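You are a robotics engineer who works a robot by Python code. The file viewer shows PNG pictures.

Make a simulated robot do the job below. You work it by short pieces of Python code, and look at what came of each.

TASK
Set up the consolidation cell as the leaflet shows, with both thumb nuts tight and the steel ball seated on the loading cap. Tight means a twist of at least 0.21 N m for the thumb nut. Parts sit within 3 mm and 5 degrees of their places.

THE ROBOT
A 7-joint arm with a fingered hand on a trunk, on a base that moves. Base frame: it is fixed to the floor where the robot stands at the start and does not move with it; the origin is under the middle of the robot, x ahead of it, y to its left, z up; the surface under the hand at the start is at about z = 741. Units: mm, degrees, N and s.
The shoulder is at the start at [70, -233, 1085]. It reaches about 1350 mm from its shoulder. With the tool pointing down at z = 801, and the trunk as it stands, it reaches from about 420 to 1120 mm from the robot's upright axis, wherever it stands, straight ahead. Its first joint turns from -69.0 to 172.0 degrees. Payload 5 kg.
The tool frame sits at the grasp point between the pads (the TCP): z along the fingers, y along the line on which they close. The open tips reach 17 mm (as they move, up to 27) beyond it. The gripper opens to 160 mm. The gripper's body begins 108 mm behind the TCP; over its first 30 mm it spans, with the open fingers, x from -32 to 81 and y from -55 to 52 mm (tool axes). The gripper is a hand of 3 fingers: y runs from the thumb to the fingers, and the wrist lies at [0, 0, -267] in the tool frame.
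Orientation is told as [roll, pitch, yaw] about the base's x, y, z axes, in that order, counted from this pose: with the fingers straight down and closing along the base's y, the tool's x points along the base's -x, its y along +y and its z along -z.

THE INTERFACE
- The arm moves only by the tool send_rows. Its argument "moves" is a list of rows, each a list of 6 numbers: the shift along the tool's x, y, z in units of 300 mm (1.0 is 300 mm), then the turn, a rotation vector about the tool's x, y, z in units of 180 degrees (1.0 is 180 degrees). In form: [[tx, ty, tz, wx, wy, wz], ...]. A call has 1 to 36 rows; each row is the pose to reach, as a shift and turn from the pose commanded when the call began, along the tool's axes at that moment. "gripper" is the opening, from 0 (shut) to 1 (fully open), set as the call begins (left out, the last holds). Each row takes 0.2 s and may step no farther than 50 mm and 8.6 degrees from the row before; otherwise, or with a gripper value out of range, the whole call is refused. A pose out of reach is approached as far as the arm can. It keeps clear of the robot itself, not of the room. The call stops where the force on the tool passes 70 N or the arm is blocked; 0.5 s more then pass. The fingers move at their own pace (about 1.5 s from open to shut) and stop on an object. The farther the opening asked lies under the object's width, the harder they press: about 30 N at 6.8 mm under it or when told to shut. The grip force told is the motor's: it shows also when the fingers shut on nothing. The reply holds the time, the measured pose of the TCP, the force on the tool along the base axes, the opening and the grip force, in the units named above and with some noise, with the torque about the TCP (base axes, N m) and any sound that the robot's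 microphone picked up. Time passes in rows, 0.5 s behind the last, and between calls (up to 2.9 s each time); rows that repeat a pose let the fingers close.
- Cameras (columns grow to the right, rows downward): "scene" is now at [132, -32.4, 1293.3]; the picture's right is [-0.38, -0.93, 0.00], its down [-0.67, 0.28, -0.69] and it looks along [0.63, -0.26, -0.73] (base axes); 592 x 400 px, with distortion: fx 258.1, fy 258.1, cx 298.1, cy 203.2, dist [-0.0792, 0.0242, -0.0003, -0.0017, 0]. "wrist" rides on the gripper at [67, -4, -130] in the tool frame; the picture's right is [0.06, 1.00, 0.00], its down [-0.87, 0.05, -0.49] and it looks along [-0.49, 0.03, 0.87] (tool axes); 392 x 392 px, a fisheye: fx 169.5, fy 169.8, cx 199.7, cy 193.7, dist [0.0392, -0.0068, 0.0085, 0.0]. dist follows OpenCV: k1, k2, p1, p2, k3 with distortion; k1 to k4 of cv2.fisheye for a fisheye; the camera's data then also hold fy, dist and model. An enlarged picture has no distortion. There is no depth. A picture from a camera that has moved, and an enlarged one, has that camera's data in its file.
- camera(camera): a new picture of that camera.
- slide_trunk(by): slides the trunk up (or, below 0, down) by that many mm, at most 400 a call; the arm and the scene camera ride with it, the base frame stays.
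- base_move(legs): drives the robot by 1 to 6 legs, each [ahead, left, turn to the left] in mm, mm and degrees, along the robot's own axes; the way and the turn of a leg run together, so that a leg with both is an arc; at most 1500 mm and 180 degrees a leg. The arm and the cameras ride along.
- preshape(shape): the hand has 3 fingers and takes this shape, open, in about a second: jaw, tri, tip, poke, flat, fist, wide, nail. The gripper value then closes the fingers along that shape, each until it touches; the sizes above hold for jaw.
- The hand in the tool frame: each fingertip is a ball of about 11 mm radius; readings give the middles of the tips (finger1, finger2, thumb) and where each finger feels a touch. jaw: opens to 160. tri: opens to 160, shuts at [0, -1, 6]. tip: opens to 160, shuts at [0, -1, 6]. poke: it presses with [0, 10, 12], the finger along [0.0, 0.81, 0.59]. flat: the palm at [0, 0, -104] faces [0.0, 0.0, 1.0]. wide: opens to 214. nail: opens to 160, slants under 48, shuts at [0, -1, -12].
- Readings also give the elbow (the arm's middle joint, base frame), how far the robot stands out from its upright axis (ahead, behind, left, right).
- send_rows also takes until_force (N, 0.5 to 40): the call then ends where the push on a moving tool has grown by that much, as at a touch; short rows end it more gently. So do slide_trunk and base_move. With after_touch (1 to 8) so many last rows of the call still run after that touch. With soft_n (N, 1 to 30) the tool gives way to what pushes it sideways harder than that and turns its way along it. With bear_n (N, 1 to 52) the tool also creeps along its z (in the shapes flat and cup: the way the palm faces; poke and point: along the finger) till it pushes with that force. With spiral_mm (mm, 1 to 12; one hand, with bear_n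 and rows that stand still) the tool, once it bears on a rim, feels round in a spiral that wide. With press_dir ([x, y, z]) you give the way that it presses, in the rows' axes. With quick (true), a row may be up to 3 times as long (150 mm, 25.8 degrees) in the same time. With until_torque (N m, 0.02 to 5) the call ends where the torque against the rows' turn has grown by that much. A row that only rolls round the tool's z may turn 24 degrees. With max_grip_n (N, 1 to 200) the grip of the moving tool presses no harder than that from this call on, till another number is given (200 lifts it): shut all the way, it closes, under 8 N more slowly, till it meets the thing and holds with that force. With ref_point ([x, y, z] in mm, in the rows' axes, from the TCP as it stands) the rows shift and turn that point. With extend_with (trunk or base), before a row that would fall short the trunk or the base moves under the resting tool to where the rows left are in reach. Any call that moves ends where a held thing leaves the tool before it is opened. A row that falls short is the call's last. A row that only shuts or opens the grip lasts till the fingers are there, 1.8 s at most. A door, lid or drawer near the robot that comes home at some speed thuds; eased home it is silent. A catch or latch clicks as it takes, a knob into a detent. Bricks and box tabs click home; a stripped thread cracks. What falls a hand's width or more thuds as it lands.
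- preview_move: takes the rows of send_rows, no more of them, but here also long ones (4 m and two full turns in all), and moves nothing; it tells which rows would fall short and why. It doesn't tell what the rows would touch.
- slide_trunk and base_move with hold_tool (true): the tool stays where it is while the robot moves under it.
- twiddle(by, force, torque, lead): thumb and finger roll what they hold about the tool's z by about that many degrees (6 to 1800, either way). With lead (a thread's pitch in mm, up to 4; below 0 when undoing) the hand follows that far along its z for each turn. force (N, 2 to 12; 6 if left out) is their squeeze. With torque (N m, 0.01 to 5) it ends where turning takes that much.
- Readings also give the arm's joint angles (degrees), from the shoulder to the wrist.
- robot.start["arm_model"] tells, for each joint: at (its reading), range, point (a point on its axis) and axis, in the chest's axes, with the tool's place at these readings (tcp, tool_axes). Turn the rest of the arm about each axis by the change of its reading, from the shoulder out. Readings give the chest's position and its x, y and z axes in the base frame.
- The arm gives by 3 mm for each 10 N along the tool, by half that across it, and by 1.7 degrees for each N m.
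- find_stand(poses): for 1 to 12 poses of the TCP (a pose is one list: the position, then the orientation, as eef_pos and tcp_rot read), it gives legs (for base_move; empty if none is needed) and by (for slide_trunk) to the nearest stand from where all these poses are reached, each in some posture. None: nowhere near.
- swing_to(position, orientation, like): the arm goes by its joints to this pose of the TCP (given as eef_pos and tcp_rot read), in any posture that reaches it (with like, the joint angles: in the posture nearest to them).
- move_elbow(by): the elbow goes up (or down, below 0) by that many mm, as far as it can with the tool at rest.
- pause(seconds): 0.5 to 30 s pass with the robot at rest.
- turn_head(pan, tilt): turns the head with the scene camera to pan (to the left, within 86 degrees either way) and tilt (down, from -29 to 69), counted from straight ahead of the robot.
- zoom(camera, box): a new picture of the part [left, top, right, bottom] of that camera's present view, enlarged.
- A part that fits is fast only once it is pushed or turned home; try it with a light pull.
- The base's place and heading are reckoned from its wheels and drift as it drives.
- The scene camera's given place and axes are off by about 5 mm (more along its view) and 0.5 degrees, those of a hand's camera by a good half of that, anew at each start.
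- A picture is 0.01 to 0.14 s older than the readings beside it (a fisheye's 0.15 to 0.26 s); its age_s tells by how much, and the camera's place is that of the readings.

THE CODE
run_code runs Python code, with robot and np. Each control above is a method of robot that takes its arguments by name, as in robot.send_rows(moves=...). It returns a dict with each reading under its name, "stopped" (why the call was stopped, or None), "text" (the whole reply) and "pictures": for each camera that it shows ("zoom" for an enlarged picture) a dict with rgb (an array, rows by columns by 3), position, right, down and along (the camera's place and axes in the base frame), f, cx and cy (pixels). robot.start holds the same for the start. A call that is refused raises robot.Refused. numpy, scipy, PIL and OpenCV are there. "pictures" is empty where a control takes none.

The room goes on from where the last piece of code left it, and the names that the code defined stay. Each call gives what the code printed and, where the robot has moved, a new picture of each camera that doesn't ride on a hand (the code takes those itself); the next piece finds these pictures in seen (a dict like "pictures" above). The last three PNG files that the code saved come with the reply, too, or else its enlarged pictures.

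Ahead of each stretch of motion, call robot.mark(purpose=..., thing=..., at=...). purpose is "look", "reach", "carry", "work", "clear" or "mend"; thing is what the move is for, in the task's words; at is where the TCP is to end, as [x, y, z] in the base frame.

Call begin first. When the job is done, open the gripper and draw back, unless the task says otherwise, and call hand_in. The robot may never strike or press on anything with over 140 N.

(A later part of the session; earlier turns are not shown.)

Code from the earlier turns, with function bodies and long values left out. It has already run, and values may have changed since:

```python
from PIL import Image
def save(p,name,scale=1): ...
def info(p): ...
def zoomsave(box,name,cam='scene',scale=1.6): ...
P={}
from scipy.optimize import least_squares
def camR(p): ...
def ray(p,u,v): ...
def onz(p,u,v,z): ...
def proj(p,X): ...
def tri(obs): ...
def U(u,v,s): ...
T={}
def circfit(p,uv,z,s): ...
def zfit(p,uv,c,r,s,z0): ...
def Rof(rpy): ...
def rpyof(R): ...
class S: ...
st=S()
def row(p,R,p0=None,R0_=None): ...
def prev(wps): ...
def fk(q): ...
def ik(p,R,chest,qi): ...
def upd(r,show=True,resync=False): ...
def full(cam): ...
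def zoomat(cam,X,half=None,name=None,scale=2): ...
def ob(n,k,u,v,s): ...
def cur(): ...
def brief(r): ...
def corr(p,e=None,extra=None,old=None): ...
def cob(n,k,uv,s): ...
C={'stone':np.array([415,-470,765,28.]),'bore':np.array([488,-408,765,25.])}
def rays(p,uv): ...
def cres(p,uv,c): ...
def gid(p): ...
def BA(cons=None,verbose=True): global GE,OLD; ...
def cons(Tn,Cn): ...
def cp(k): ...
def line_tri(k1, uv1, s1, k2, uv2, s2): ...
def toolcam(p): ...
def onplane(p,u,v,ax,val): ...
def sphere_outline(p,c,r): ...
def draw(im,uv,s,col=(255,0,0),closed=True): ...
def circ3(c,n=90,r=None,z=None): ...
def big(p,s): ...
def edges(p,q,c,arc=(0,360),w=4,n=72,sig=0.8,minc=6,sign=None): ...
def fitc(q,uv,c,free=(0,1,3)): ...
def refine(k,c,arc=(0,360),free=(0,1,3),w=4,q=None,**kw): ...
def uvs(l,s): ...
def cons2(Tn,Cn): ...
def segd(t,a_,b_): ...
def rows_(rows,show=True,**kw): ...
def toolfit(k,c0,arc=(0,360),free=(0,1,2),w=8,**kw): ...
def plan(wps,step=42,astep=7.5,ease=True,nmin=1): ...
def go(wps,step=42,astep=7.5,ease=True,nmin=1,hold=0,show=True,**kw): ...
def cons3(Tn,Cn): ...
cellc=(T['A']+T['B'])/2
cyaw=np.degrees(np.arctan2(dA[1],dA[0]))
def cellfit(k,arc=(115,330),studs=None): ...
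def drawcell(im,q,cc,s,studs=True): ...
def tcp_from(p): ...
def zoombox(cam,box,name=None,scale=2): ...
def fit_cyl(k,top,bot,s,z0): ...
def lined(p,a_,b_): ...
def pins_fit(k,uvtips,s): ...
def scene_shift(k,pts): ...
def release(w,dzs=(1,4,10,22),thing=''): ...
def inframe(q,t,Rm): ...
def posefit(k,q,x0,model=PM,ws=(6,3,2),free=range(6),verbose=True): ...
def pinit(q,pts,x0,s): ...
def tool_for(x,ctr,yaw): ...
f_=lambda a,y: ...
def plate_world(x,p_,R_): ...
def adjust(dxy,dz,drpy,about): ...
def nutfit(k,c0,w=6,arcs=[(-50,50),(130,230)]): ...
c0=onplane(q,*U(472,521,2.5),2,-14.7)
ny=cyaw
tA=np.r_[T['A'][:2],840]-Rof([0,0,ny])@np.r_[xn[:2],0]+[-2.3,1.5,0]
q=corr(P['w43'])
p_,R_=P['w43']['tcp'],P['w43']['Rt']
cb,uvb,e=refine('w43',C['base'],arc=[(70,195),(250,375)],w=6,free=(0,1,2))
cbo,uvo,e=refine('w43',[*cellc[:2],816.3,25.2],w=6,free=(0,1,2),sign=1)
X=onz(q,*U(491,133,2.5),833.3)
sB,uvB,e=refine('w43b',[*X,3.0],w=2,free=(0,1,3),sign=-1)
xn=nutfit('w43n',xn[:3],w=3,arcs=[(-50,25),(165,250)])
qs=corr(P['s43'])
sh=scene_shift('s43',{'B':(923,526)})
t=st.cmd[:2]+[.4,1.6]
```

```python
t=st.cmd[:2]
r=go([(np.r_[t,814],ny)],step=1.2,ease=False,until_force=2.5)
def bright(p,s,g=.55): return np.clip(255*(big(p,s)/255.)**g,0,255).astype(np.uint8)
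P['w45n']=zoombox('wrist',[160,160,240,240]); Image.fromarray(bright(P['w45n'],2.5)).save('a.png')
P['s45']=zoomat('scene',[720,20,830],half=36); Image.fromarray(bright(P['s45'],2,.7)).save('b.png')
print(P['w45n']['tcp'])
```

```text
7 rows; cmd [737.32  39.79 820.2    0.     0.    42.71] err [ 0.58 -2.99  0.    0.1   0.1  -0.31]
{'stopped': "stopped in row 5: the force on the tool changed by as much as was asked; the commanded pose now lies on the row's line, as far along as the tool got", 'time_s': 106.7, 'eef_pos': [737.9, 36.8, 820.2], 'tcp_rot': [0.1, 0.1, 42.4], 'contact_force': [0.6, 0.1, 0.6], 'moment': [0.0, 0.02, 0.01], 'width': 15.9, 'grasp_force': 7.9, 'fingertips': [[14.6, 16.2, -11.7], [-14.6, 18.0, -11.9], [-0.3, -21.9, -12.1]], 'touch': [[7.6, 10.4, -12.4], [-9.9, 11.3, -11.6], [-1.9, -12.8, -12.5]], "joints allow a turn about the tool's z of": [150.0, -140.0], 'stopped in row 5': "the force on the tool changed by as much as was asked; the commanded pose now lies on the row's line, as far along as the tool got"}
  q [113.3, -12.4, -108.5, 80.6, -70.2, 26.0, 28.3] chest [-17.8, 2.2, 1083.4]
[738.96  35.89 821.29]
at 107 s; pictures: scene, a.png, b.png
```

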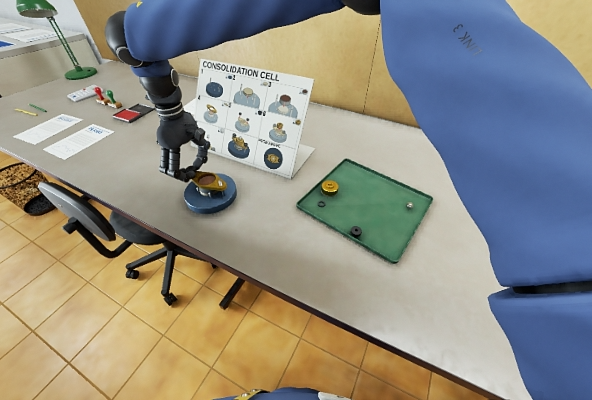

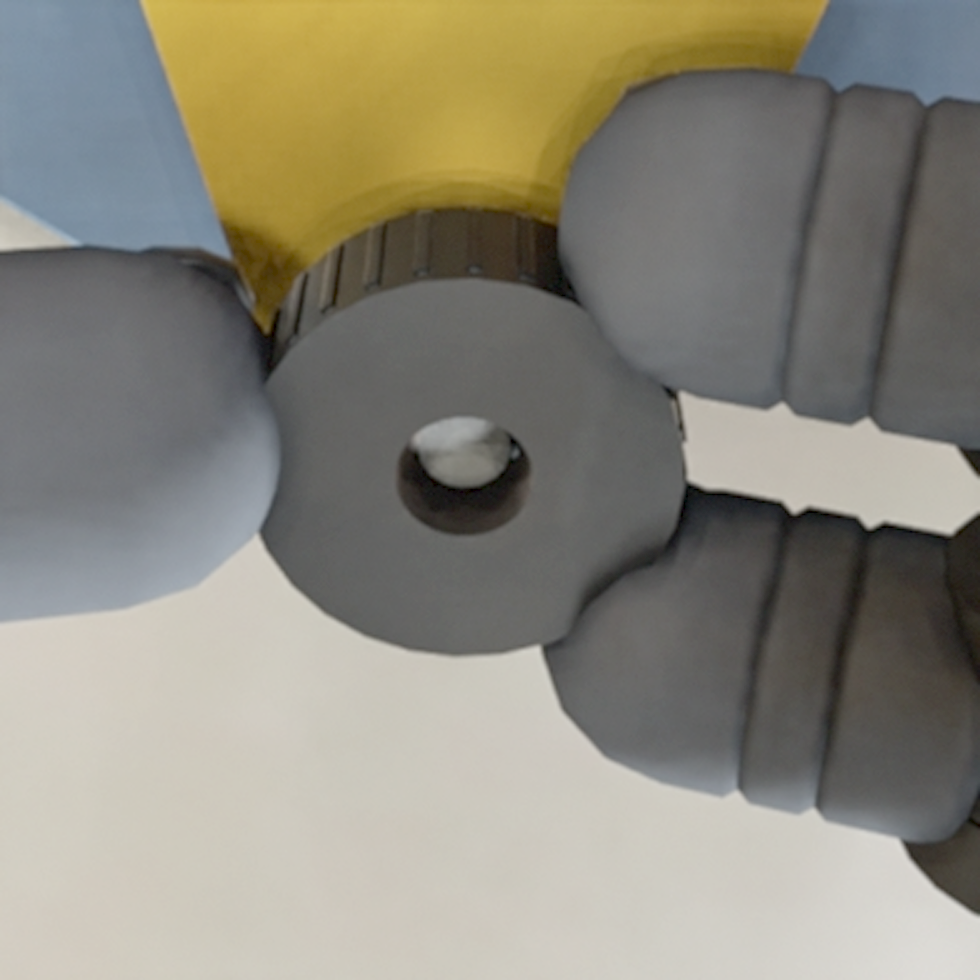

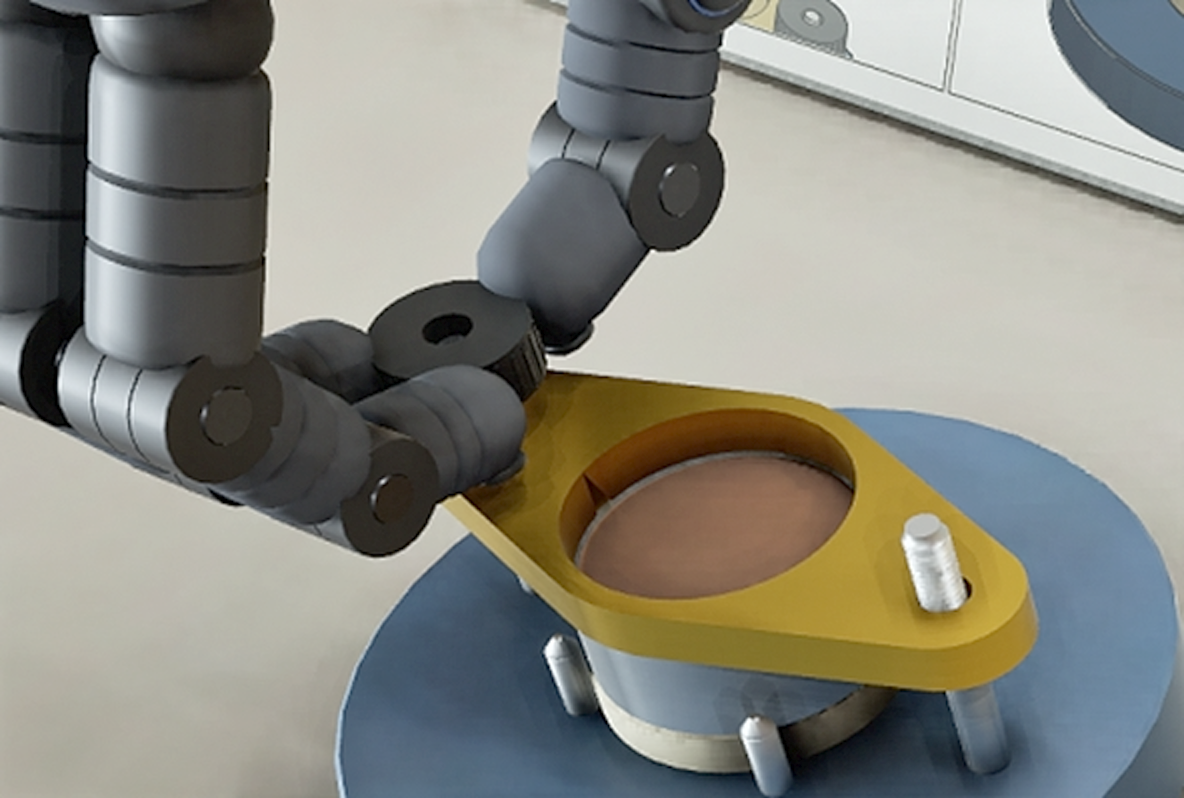

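```python
robot.mark(purpose='work',thing='thumb nut',at=[738,37,816.5])
r=upd(robot.twiddle(by=720,force=6,torque=0.08,lead=1.25))
P['w46n']=zoombox('wrist',[160,160,240,240]); Image.fromarray(bright(P['w46n'],2.5)).save('a.png')
P['s46']=zoomat('scene',[720,20,830],half=36); Image.fromarray(bright(P['s46'],2,.7)).save('b.png')
```

```text
time_s: 155.7
eef_pos: [739.2, 38.9, 817.0]
tcp_rot: [0.0, 0.3, 42.0]
contact_force: [0.6, -1.2, -0.5]
mean force: [0.29, 0.13, -0.04]
moment: [0.01, 0.01, -0.04]
width: 23.7
grasp_force: 0.0
shape: nail
fingertips: [[15.1, 23.0, -10.5], [-14.8, 21.9, -11.2], [0.7, -23.9, -12.9]]
touch: [-, -, [1.2, -12.8, -12.8]]
joint angles: [109.9, -12.0, -104.4, 79.2, -75.5, 22.5, 26.3]
elbow: [479.0, -299.7, 1260.3]
trunk travel left (down, up): [-475.0, 465.0]
robot x, y, heading: [-23.9, 0.6, -23.3]
stands out: [773.0, 280.0, 392.0, 315.0]
chest position: [-17.7, 2.1, 1083.2]
chest axes: [[0.9188, -0.3948, -0.0048], [0.3948, 0.9188, 0.0001], [0.0044, -0.002, 1.0]]
head pan, tilt: [2.9, 46.5]
fingers rolled: 720.0
strokes: 6
at 156 s; pictures: scene, a.png, b.png
```

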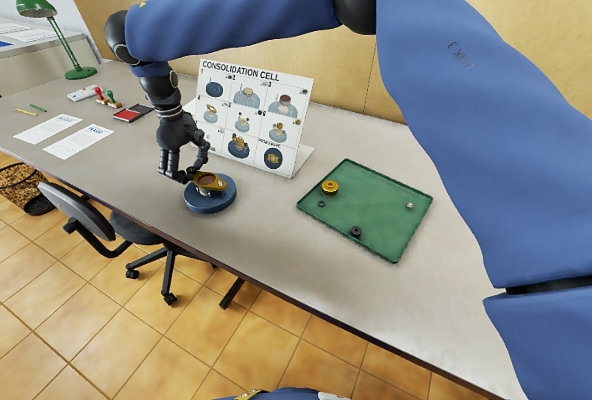

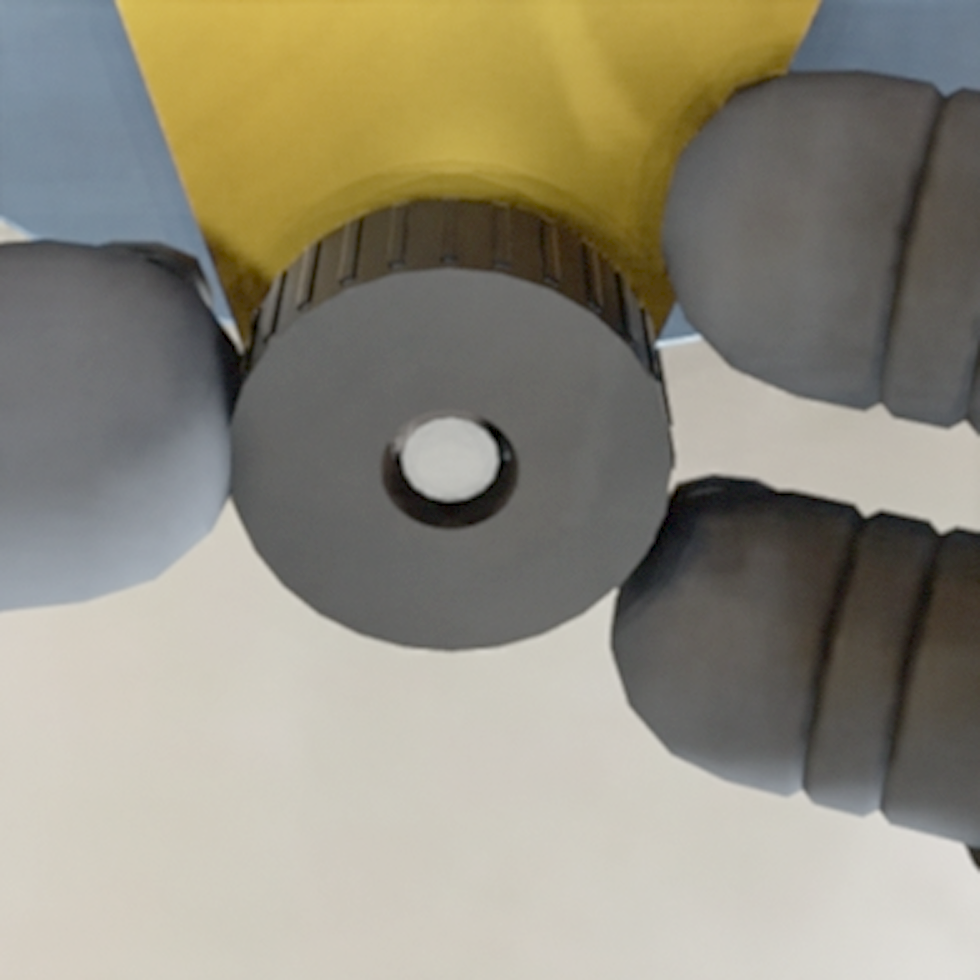

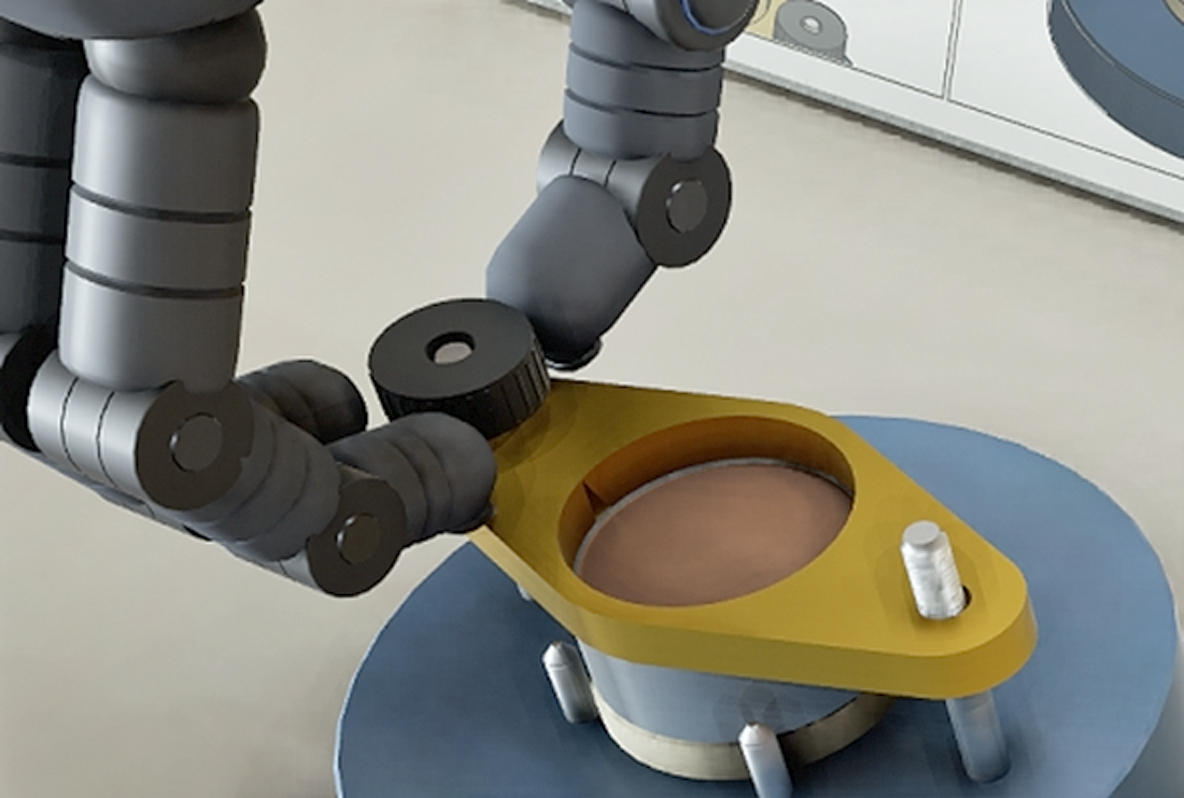

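```python
r=upd(robot.twiddle(by=600,force=6,torque=0.08,lead=0.2))
P['w47n']=zoombox('wrist',[160,160,240,240]); Image.fromarray(bright(P['w47n'],2.5)).save('a.png')
P['s47']=zoomat('scene',[720,20,830],half=36); Image.fromarray(bright(P['s47'],2,.7)).save('b.png')
```

```text
time_s: 194.7
eef_pos: [739.0, 37.0, 817.6]
tcp_rot: [-0.8, 0.0, -18.6]
contact_force: [0.3, -0.5, -1.0]
mean force: [-0.06, 0.18, 0.06]
moment: [-0.01, -0.01, -0.03]
width: 24.3
grasp_force: 0.0
shape: nail
fingertips: [[14.5, 21.8, -10.9], [-14.8, 21.9, -11.2], [-0.4, -24.8, -13.5]]
touch: [-, -, [2.6, -13.6, -14.2]]
joint angles: [104.6, -11.6, -97.6, 77.2, -83.7, 15.9, 84.0]
elbow: [489.3, -309.3, 1219.8]
trunk travel left (down, up): [-475.0, 465.0]
robot x, y, heading: [-23.9, 0.6, -23.3]
stands out: [735.0, 280.0, 419.0, 315.0]
chest position: [-17.6, 2.1, 1083.2]
chest axes: [[0.9188, -0.3948, -0.0049], [0.3948, 0.9188, 0.0001], [0.0044, -0.002, 1.0]]
head pan, tilt: [2.9, 46.5]
fingers rolled: 600.0
strokes: 5
at 195 s; pictures: scene, a.png, b.png
```

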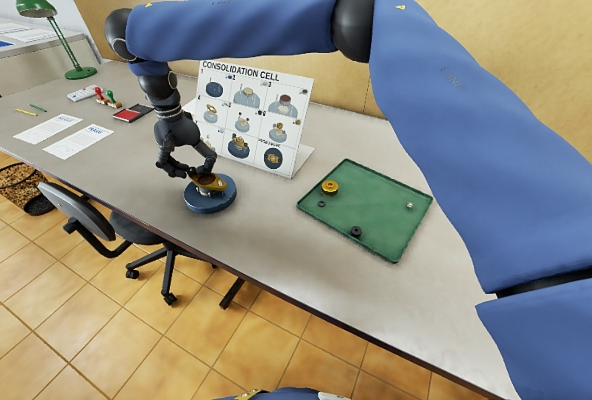

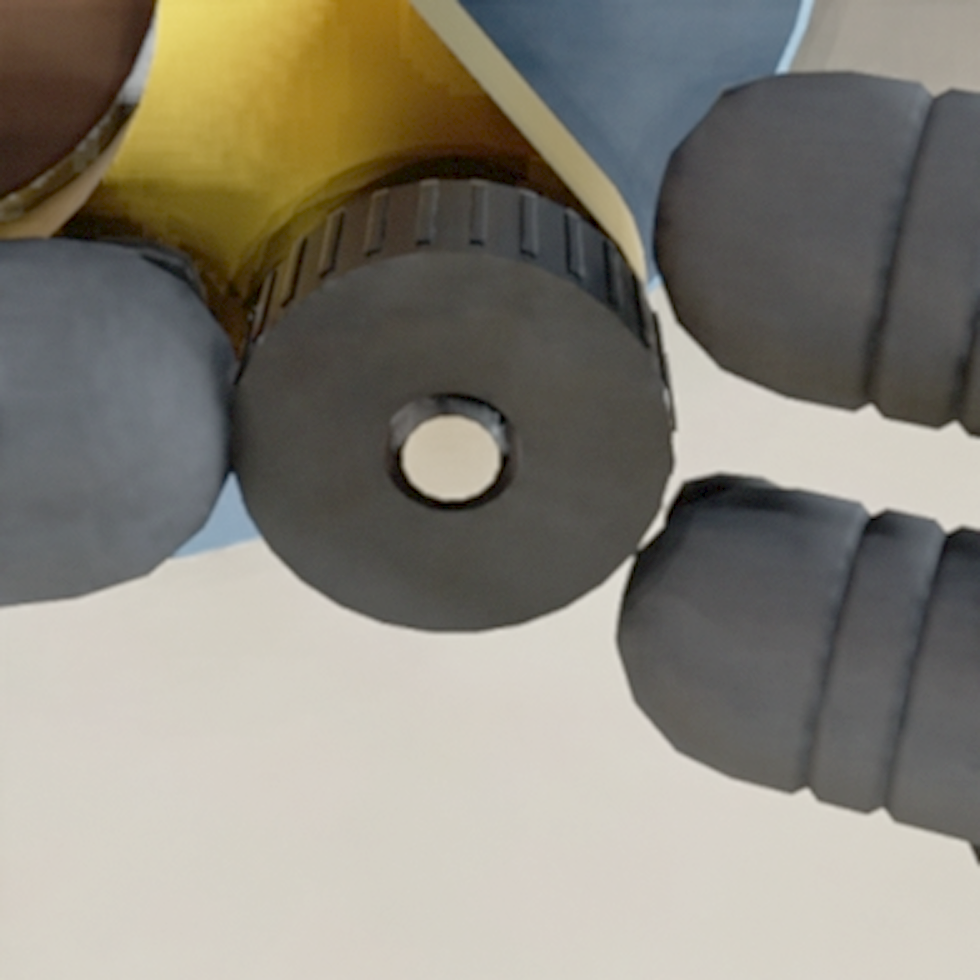

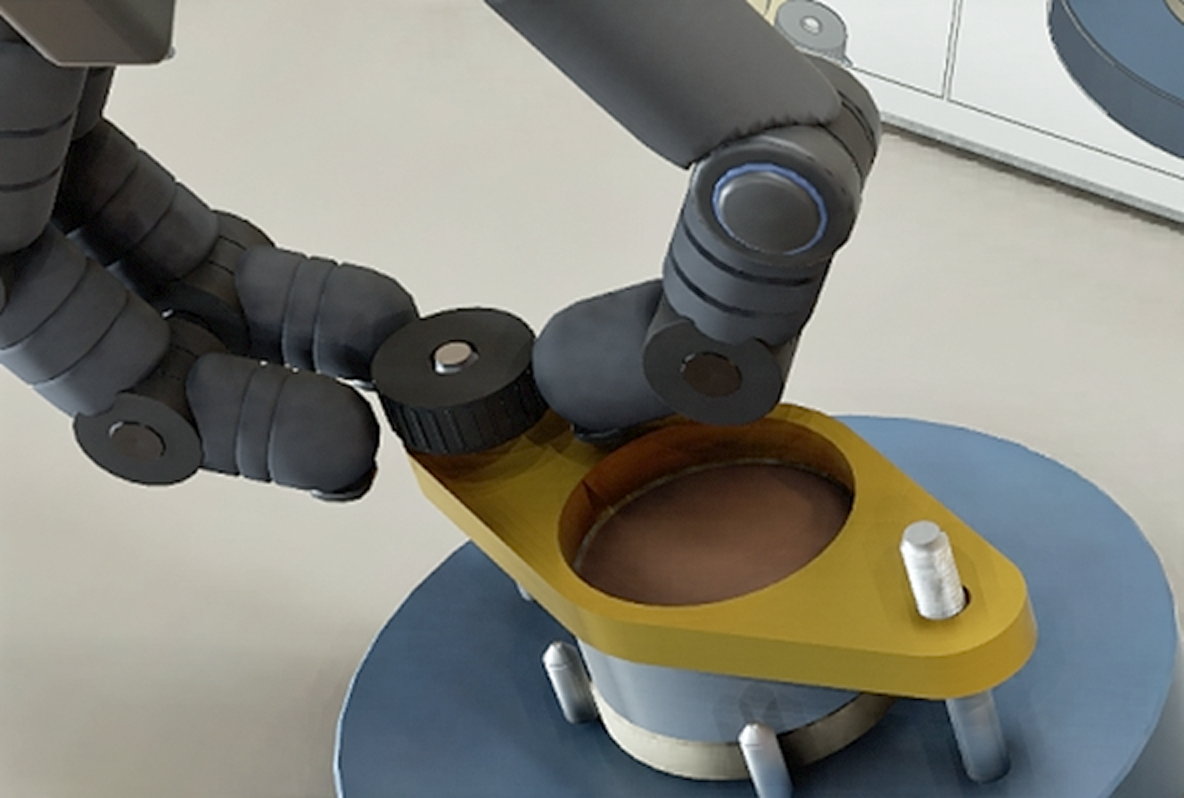

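```python
def zon(q,u,v,xy):
    d=ray(q,u,v); o=np.array(q['position']); s=(np.array(xy)-o[:2])@d[:2]/(d[:2]@d[:2]); return o+s*d
for k,a_top,hole in (('s46',(452,353),(450,347)),('s47',(454,352),(453,357))):
    qs=corr(P[k]); sh=scene_shift(k,{'B':(923,533)})
    print(k,sh,'stud A',zon(qs,*U(*a_top,2),(T['A']+sh)[:2]))
    c_,uv,e=refine(k,[*(T['A']+sh)[:2],833,14],arc=(-70,70),free=(2,),w=5); print('  nut top',c_,len(uv),e.std())
    c_,uv,e=refine(k,[*(cellc+sh)[:2]+[.4,-.4],816.5,25.2],arc=(130,250),free=(2,),w=4); print('  plate top',c_,len(uv),e.std())
q=corr(P['s38b']); c_,uv,e=refine('s38b',[*T['n1'],14],q=q,arc=(-120,40),free=(0,1),w=10); print(c_)
for a_ in [(500,527),(450,518),(540,531)]: 
    print(least_squares(lambda z:cres(q,uvs([a_],2),[c_[0],c_[1],z[0],14.2]),[759.]).x)
```

```text
s46 [-0.4  -0.24  0.  ] stud A [738.22  37.39 833.87]
  nut top [738.26  37.14 835.21  14.  ] 26 0.34335556601991196
  plate top [700.45   1.47 817.4   25.2 ] 24 0.3107119260645615
s47 [-0.44 -0.24  0.  ] stud A [738.23  37.01 833.95]
  nut top [738.22  37.13 833.11  14.  ] 26 0.38775530938255354
  plate top [700.41   1.46 817.48  25.2 ] 24 0.27836446937444337
[ 529.71 -509.33  768.97   14.  ]
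[758.69]
[758.24]
[758.27]
at 195 s; pictures: none, as the robot has not moved
```

```python
st.cmd=np.array([738,39,817.6,-.3,0,-18.3])
robot.mark(purpose='clear',thing='thumb nut',at=[738,39,852])
st.cmd[:2]+=0
c=st.cmd.copy(); sh_=Rof(c[3:])@np.array([0,-2.,0])
rows=[row(c[:3]+sh_*min(1,i/1.)+[0,0,dz],Rof(c[3:]),c[:3],Rof(c[3:])) for i,dz in enumerate((0,4,14,32))]
r=rows_(rows,gripper=33/160,show=False); st.cmd[:3]+=sh_+[0,0,32]
n2=T['n2'].copy(); y2=-74
robot.mark(purpose='reach',thing='thumb nut',at=[n2[0],n2[1],755])
r=go([([690,-5,866],-26),([540,-170,848],-52),([440,-310,805],-71),([n2[0]+.8,n2[1]-1.3,782],y2)],step=42)
r=upd(robot.pause(seconds=0.5),show=False)
P['w48']=zoombox('wrist',[125,110,275,260]); Image.fromarray(bright(P['w48'],2.5,.8)).save('a.png')
P['s48']=zoomat('scene',[700,5,805],half=44,name='b.png')
```

```text
14 rows; cmd [ 425.65 -332.23  782.      0.      0.    -74.  ] err [ 2.55 -1.57  0.6   0.   -0.1  -0.3 ]
{'stopped': None, 'time_s': 200.0, 'eef_pos': [428.2, -333.8, 782.6], 'tcp_rot': [0.0, -0.1, -74.3], 'contact_force': [0.1, -0.1, -0.2], 'moment': [0.0, 0.01, 0.03], 'width': 31.7, 'grasp_force': 0.1, 'fingertips': [[15.7, 26.1, -10.8], [-15.2, 26.7, -12.1], [0.4, -28.5, -13.0]], "joints allow a turn about the tool's z of": [20.0, -320.0]}
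  q [117.5, 35.3, -114.8, 134.0, -69.2, 10.2, 146.8] chest [-21.0, -0.3, 1081.7]
at 200 s; pictures: scene, a.png, b.png
```

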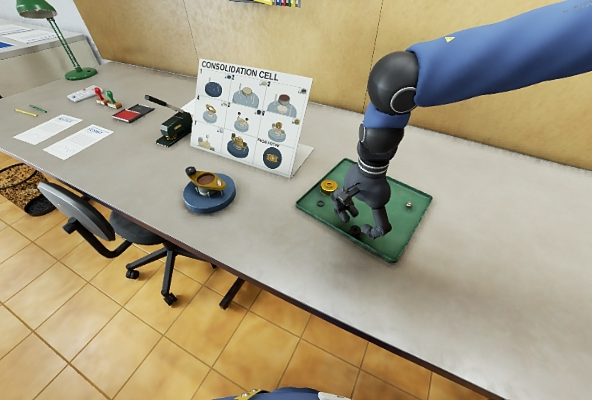

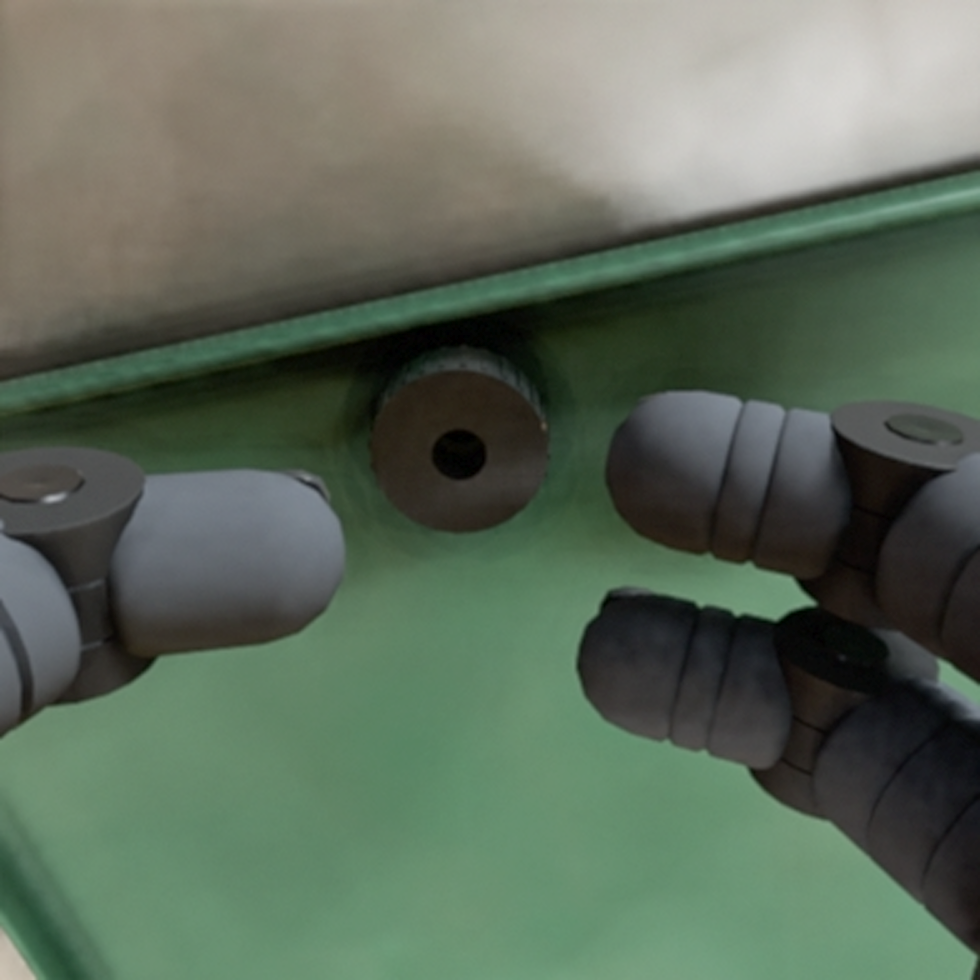

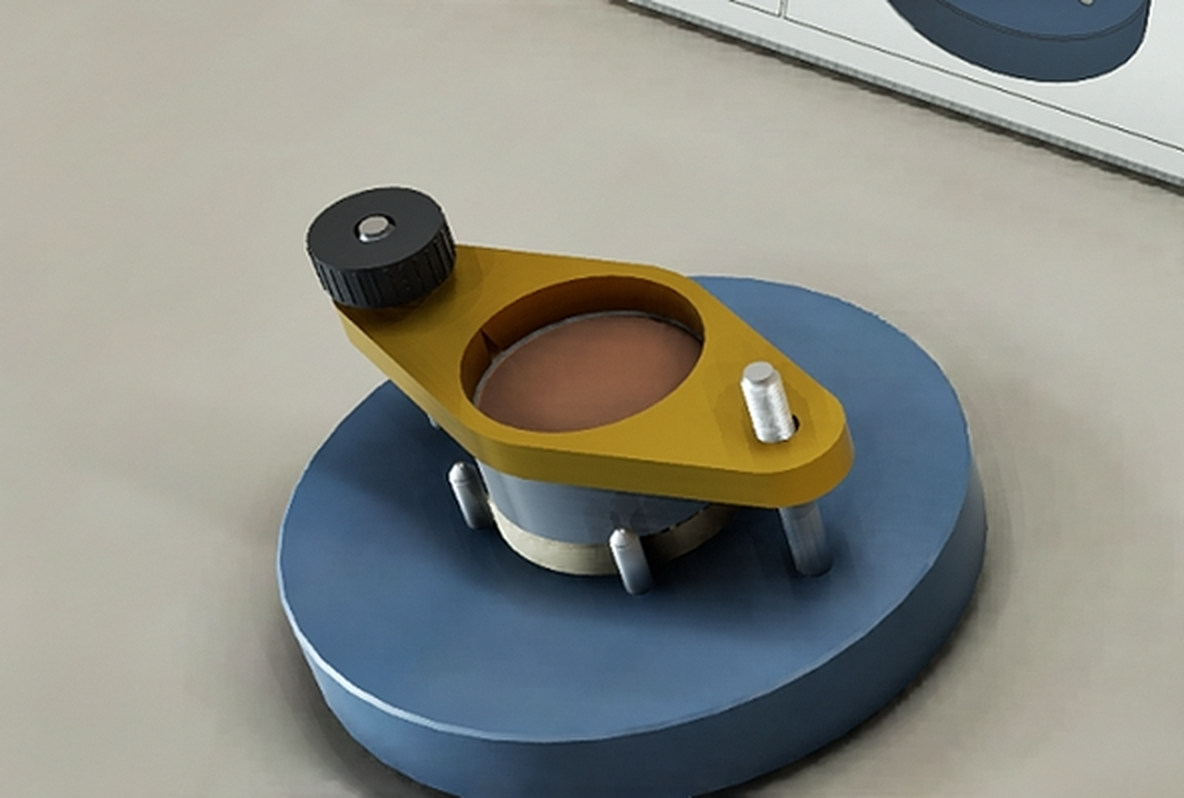

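```python
q=toolcam(P['w48']); p_,R_=P['w48']['tcp'],P['w48']['Rt']; print(p_)
zt=p_[2]-769
c0=onplane(q,*U(459,454,2.5),2,zt); xn=nutfit('w48',c0,w=2); print(c0)
for a_ in [(50,408),(460,320),(900,228)]: print(onplane(q,*U(*a_,2.5),2,zt+6.5)-c0)
```

```text
[ 425.93 -334.44  783.19]
w48 [ 4.37 -2.56 15.53  0.    0.    0.  ] [(36, -0.07), (36, 0.29)] 0.22375590296014675
[ 5.12 -2.51 14.19]
[  1.   -65.42   6.5 ]
[19.29 -0.95  6.5 ]
[36.88 62.32  6.5 ]
at 200 s; pictures: none, as the robot has not moved
```

```python
d=R_@np.array([2.8,-4.2,0]); t=st.cmd[:2]+d[:2]
r=go([(np.r_[t,771],y2),(np.r_[t,755.0],y2)],step=5,ease=False,until_force=3)
P['w49']=zoombox('wrist',[135,130,265,260]); Image.fromarray(bright(P['w49'],2.5,.8)).save('a.png')
```

```text
6 rows; cmd [ 420.85 -330.68  757.      0.      0.    -74.  ] err [ 0.15 -1.52  0.   -0.2  -0.1  -0.4 ]
{'stopped': "stopped in row 6: the force on the tool changed by as much as was asked; the commanded pose now lies on the row's line, as far along as the tool got", 'time_s': 202.5, 'eef_pos': [421.0, -332.2, 757.0], 'tcp_rot': [-0.2, -0.1, -74.4], 'contact_force': [1.1, -0.3, 1.1], 'moment': [-0.02, 0.06, 0.04], 'width': 31.7, 'grasp_force': 0.0, 'fingertips': [[15.7, 26.1, -10.8], [-15.2, 26.7, -12.1], [0.4, -28.5, -13.0]], 'touch': [None, None, [4.8, -53.3, -8.3]], "joints allow a turn about the tool's z of": [20.0, -320.0], 'stopped in row 6': "the force on the tool changed by as much as was asked; the commanded pose now lies on the row's line, as far along as the tool got"}
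  q [115.2, 34.8, -116.4, 134.5, -68.1, 6.8, 147.2] chest [-20.7, -0.2, 1085.2]
at 203 s; pictures: scene, a.png
```

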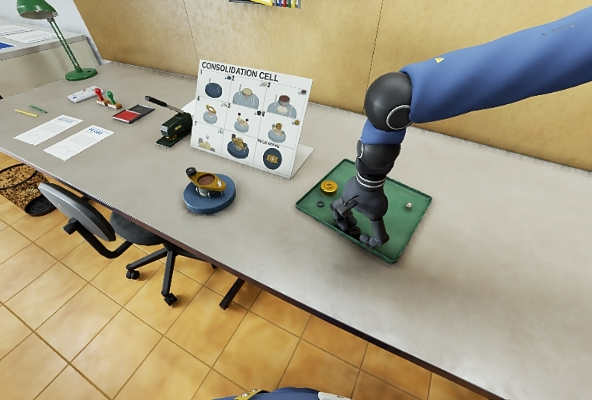

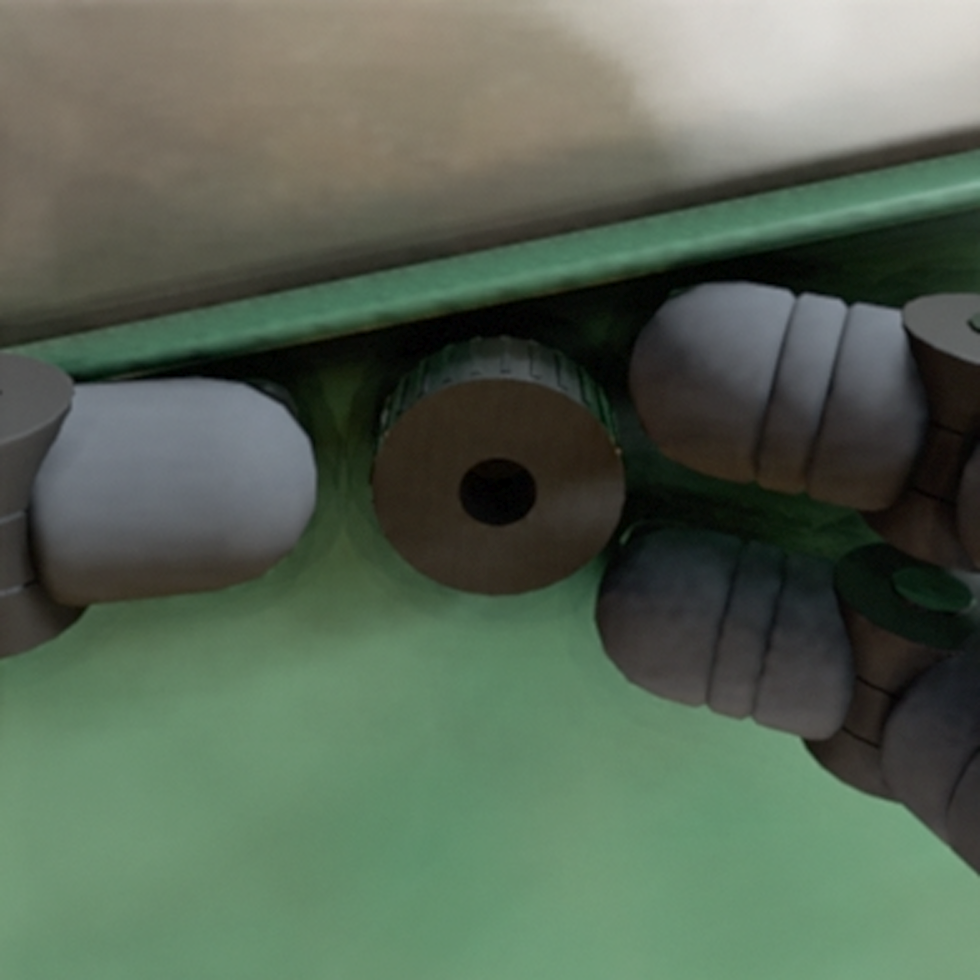

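```python
q=toolcam(P['w49']); c0=onplane(q,*U(497,491,2.5),2,-12); print(nutfit('w49',c0,w=2))
r=go([(st.cmd[:3],y2)],ease=False,gripper=0.0,max_grip_n=6)
if r['grasp_force']>3 and r['width']>12:
    robot.mark(purpose='carry',thing='thumb nut',at=[662,-33,823])
    r=go([(st.cmd[:3]+[0,0,22],y2)],step=9)
P['w50']=zoombox('wrist',[160,160,240,240]); Image.fromarray(bright(P['w50'],2.5,.7)).save('a.png')
```

```text
w49 [  0.93   3.28 -12.32   0.     0.     0.  ] [(32, -0.11), (36, 0.5)] 0.31762408260254366
[  0.93   3.28 -12.32   0.     0.     0.  ]
1 rows; cmd [ 420.85 -330.68  757.      0.      0.    -74.  ] err [ 0.15 -1.32 -0.3   0.   -0.1  -0.4 ]
{'stopped': None, 'time_s': 204.4, 'eef_pos': [421.0, -332.0, 756.7], 'tcp_rot': [0.0, -0.1, -74.4], 'contact_force': [1.3, -0.5, -1.1], 'mean force': [0.23, -0.47, 0.82], 'moment': [0.02, 0.02, -0.03], 'width': 18.0, 'grasp_force': 6.2, 'fingertips': [[14.9, 18.0, -11.9], [-15.0, 18.1, -12.2], [-0.1, -22.3, -13.7]], 'touch': [[13.3, 12.4, -11.1], [-8.0, 11.1, -12.2], [0.1, -11.7, -13.5]], "joints allow a turn about the tool's z of": [20.0, -320.0]}
  q [115.1, 34.9, -116.4, 134.5, -68.1, 6.6, 147.3] chest [-20.7, -0.2, 1085.2]
4 rows; cmd [ 420.85 -330.68  779.      0.      0.    -74.  ] err [-1.55 -1.12 -1.7   0.   -0.1  -0.4 ]
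{'stopped': None, 'time_s': 205.5, 'eef_pos': [419.3, -331.8, 777.3], 'tcp_rot': [0.0, -0.1, -74.4], 'contact_force': [0.9, -0.8, 0.2], 'moment': [0.03, -0.01, 0.04], 'width': 16.7, 'grasp_force': 4.2, 'fingertips': [[15.6, 19.1, -10.9], [-15.6, 17.6, -10.3], [0.1, -22.9, -12.8]], 'touch': [[10.0, 10.9, -11.7], [-9.6, 10.8, -11.7], [-0.2, -12.3, -12.8]], "joints allow a turn about the tool's z of": [20.0, -320.0]}
  q [116.9, 35.4, -115.0, 135.0, -69.0, 9.1, 147.6] chest [-20.8, -0.2, 1085.2]
at 206 s; pictures: scene, a.png
```

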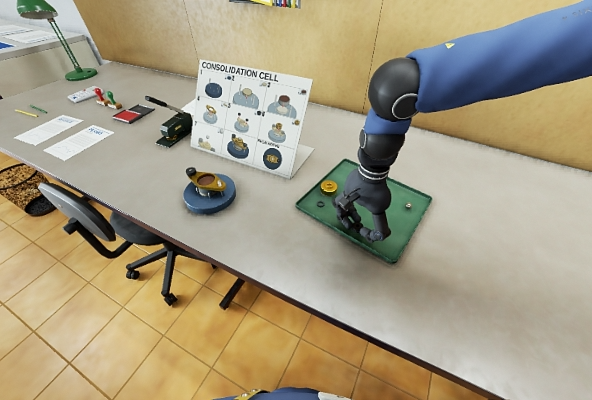

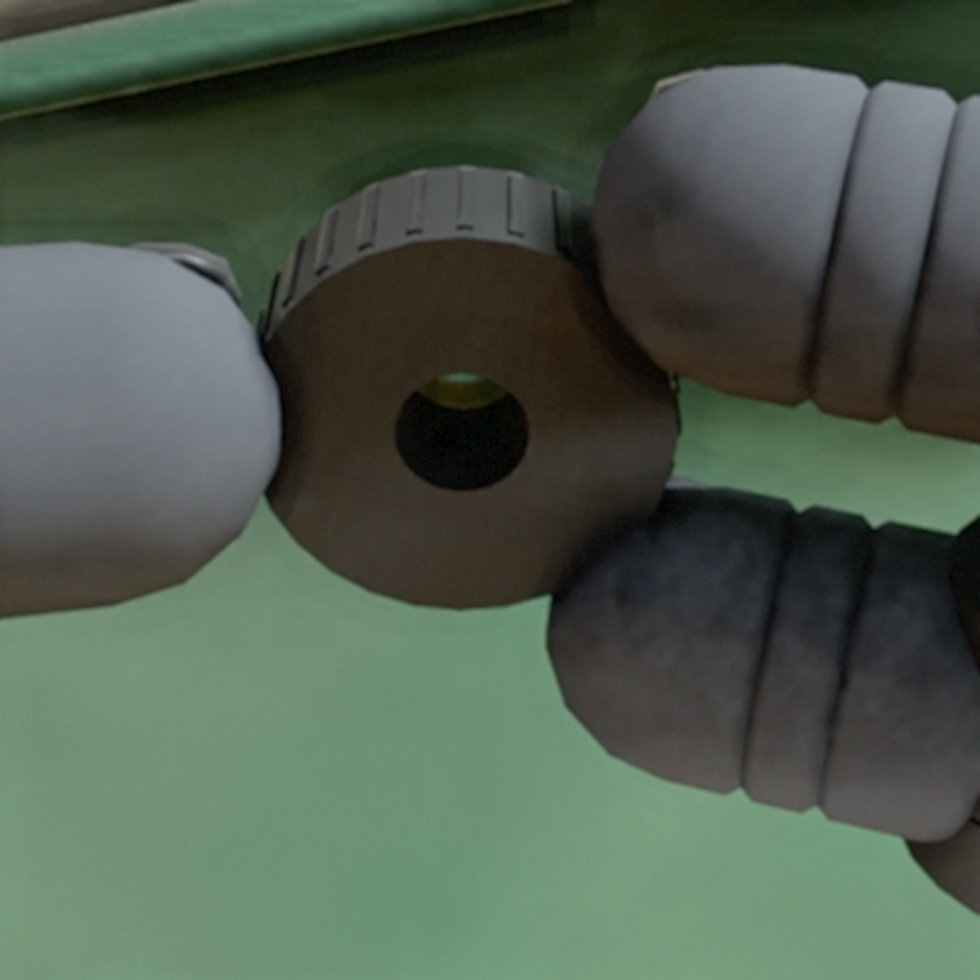

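```python
q=toolcam(P['w50']); c0=onplane(q,*U(462,431,2.5),2,-12.3); print(c0); xn=nutfit('w50',c0,w=2,arcs=[(-50,25),(150,250)])
nb=10; tB=np.r_[T['B'][:2],845.5]-Rof([0,0,nb])@np.r_[xn[:2],0]+[-1.5,2.2,0]
r=go([([450,-295,812],-66),([545,-160,855],-30),([640,-52,866],3),(tB+[0,0,12],nb),(tB,nb)],step=36)
r=upd(robot.pause(seconds=0.5),show=False)
P['w51']=zoombox('wrist',[120,100,310,290]); Image.fromarray(bright(P['w51'],2.5,.8)).save('a.png')
P['w51n']=zoombox('wrist',[160,160,240,240])
P['s51']=zoomat('scene',[680,-15,828],half=36); Image.fromarray(bright(P['s51'],2,.75)).save('b.png')
```

```text
[  0.92   0.62 -12.3 ]
w50 [  0.64   0.76 -12.15   0.     0.     0.  ] [(33, -0.1), (20, 0.32)] 0.5360466418456311
14 rows; cmd [661.5  -31.61 845.5    0.     0.    10.  ] err [-0.2  -0.69 -2.   -0.3   0.3   0.  ]
{'stopped': None, 'time_s': 208.7, 'eef_pos': [661.3, -32.3, 843.5], 'tcp_rot': [-0.3, 0.3, 10.0], 'contact_force': [-0.3, -0.7, 0.1], 'moment': [0.03, 0.0, -0.03], 'width': 17.2, 'grasp_force': 5.8, 'fingertips': [[14.9, 18.3, -11.7], [-14.5, 18.0, -12.6], [0.7, -22.6, -13.2]], 'touch': [[10.7, 10.9, -11.2], [-10.2, 10.6, -12.8], [0.3, -11.8, -13.1]], "joints allow a turn about the tool's z of": [110.0, -180.0]}
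  q [120.7, -3.7, -111.8, 98.1, -62.6, 26.8, 69.1] chest [-18.2, 1.6, 1084.9]
at 209 s; pictures: scene, a.png, b.png
```

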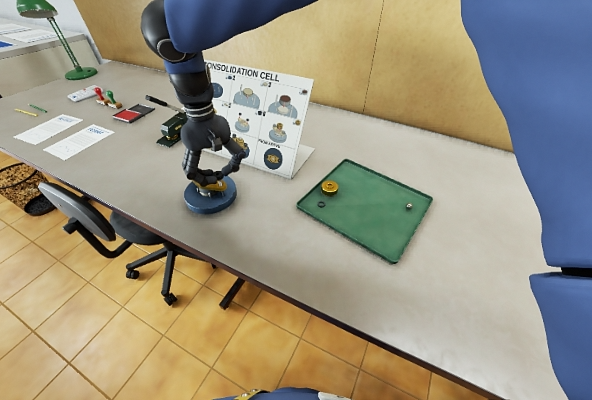

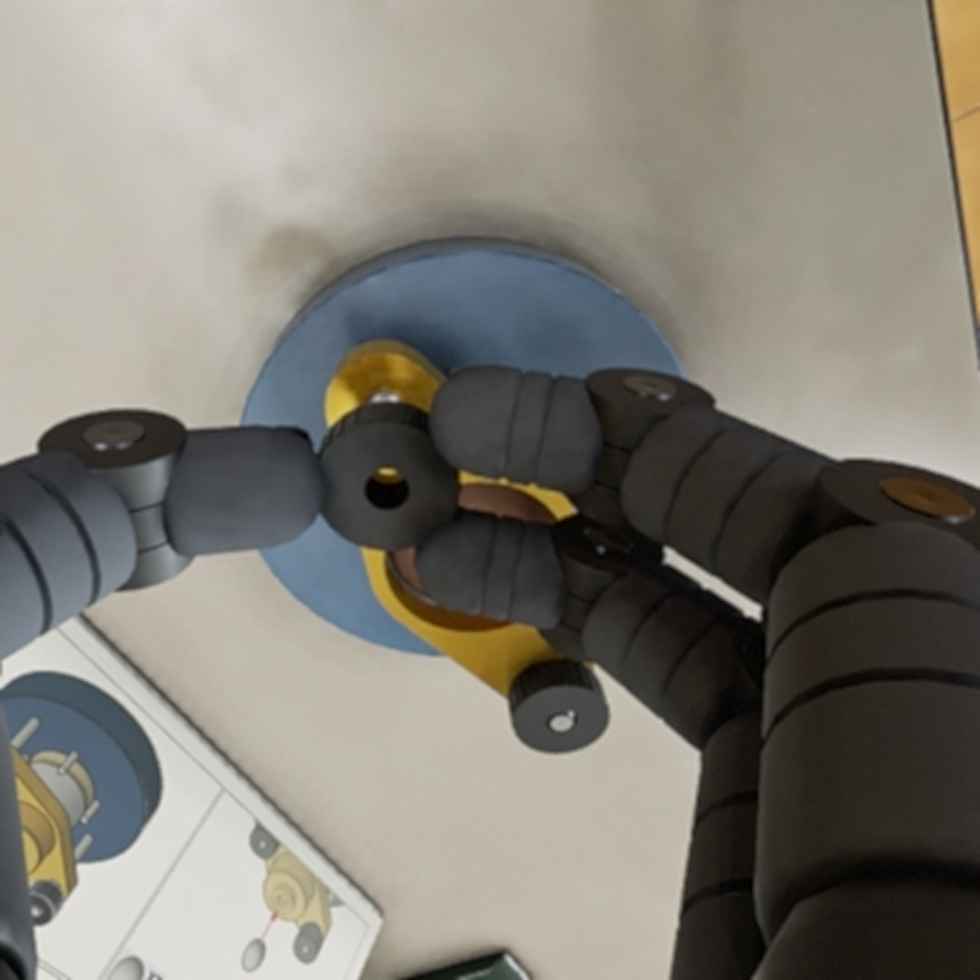

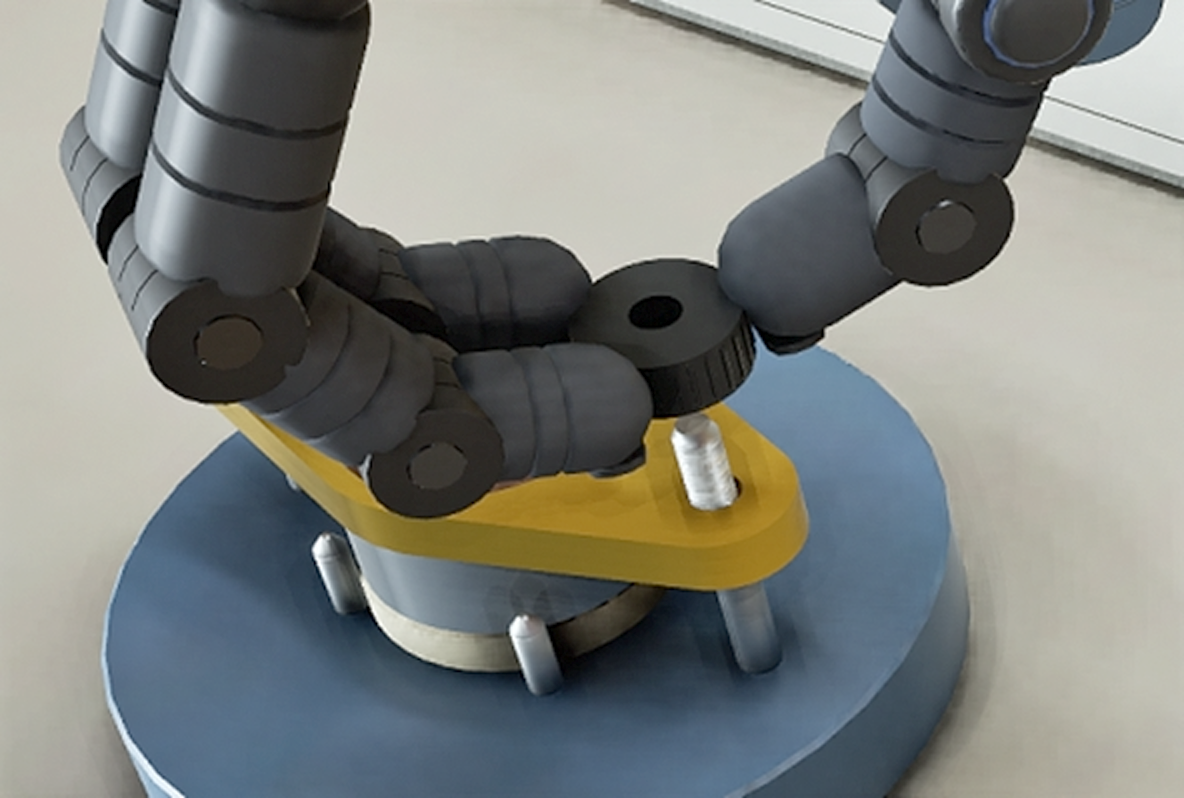

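```python
q=corr(P['w51']); p_,R_=P['w51']['tcp'],P['w51']['Rt']; print('tcp',p_)
cb,uvb,e=refine('w51',C['base'],arc=[(130,260),(-50,0)],w=6,free=(0,1,2)); print('base',cb,len(uvb),e.std())
print('A',onz(q,*U(562,721,2.5),833.3)-T['A'])
pe,uv,e=refine('w51',[*T['B'][:2],816.8,14.3],arc=[(165,285)],w=5,free=(0,1)); print('plate end',pe,len(uv),e.std())
qn=corr(P['w51n']); X=onz(q,*U(388,489,2.5),p_[2]+12.3)
hn,uv,e=refine('w51n',[*X,4.27],w=2,free=(0,1),arc=(nb-110,nb+110)); print('hole',X,hn,len(uv),e.std())
qs=corr(P['s51']); sh=scene_shift('s51',{'B':(693,423)}); print(sh)
for z_ in (855,856,857): print(z_,onz(qs,*U(656,312,2),z_)-sh-T['B'], onz(qn,*proj(qn,hn[:3])[0],z_)-T['B'])
im=bright(P['w51n'],2.5,.7)
for z_ in (816.8,822,833.3): draw(im,proj(qn,circ3([*T['B'][:2],z_,4])),2.5)
draw(im,proj(qn,circ3(hn)),2.5,(0,255,255)); Image.fromarray(im).save('a.png')
```

```text
tcp [662.43 -32.96 845.47]
base [701.83   2.19 774.8   74.82] 26 0.595033014766741
A [-0.47 -0.34  0.05]
plate end [662.98 -33.62 816.8   14.3 ] 20 0.2229049249347569
hole [661.52 -32.21 857.77] [662.05 -32.27 857.77   4.27] 41 0.3076270243046768
[ 0.08 -0.05  0.  ]
855 [ 3.46  0.79 21.75] [ 1.38  1.23 21.75]
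856 [ 2.18  0.75 22.75] [ 0.82  1.11 22.75]
857 [ 0.9   0.71 23.75] [ 0.25  0.99 23.75]
at 209 s; pictures: a.png
```

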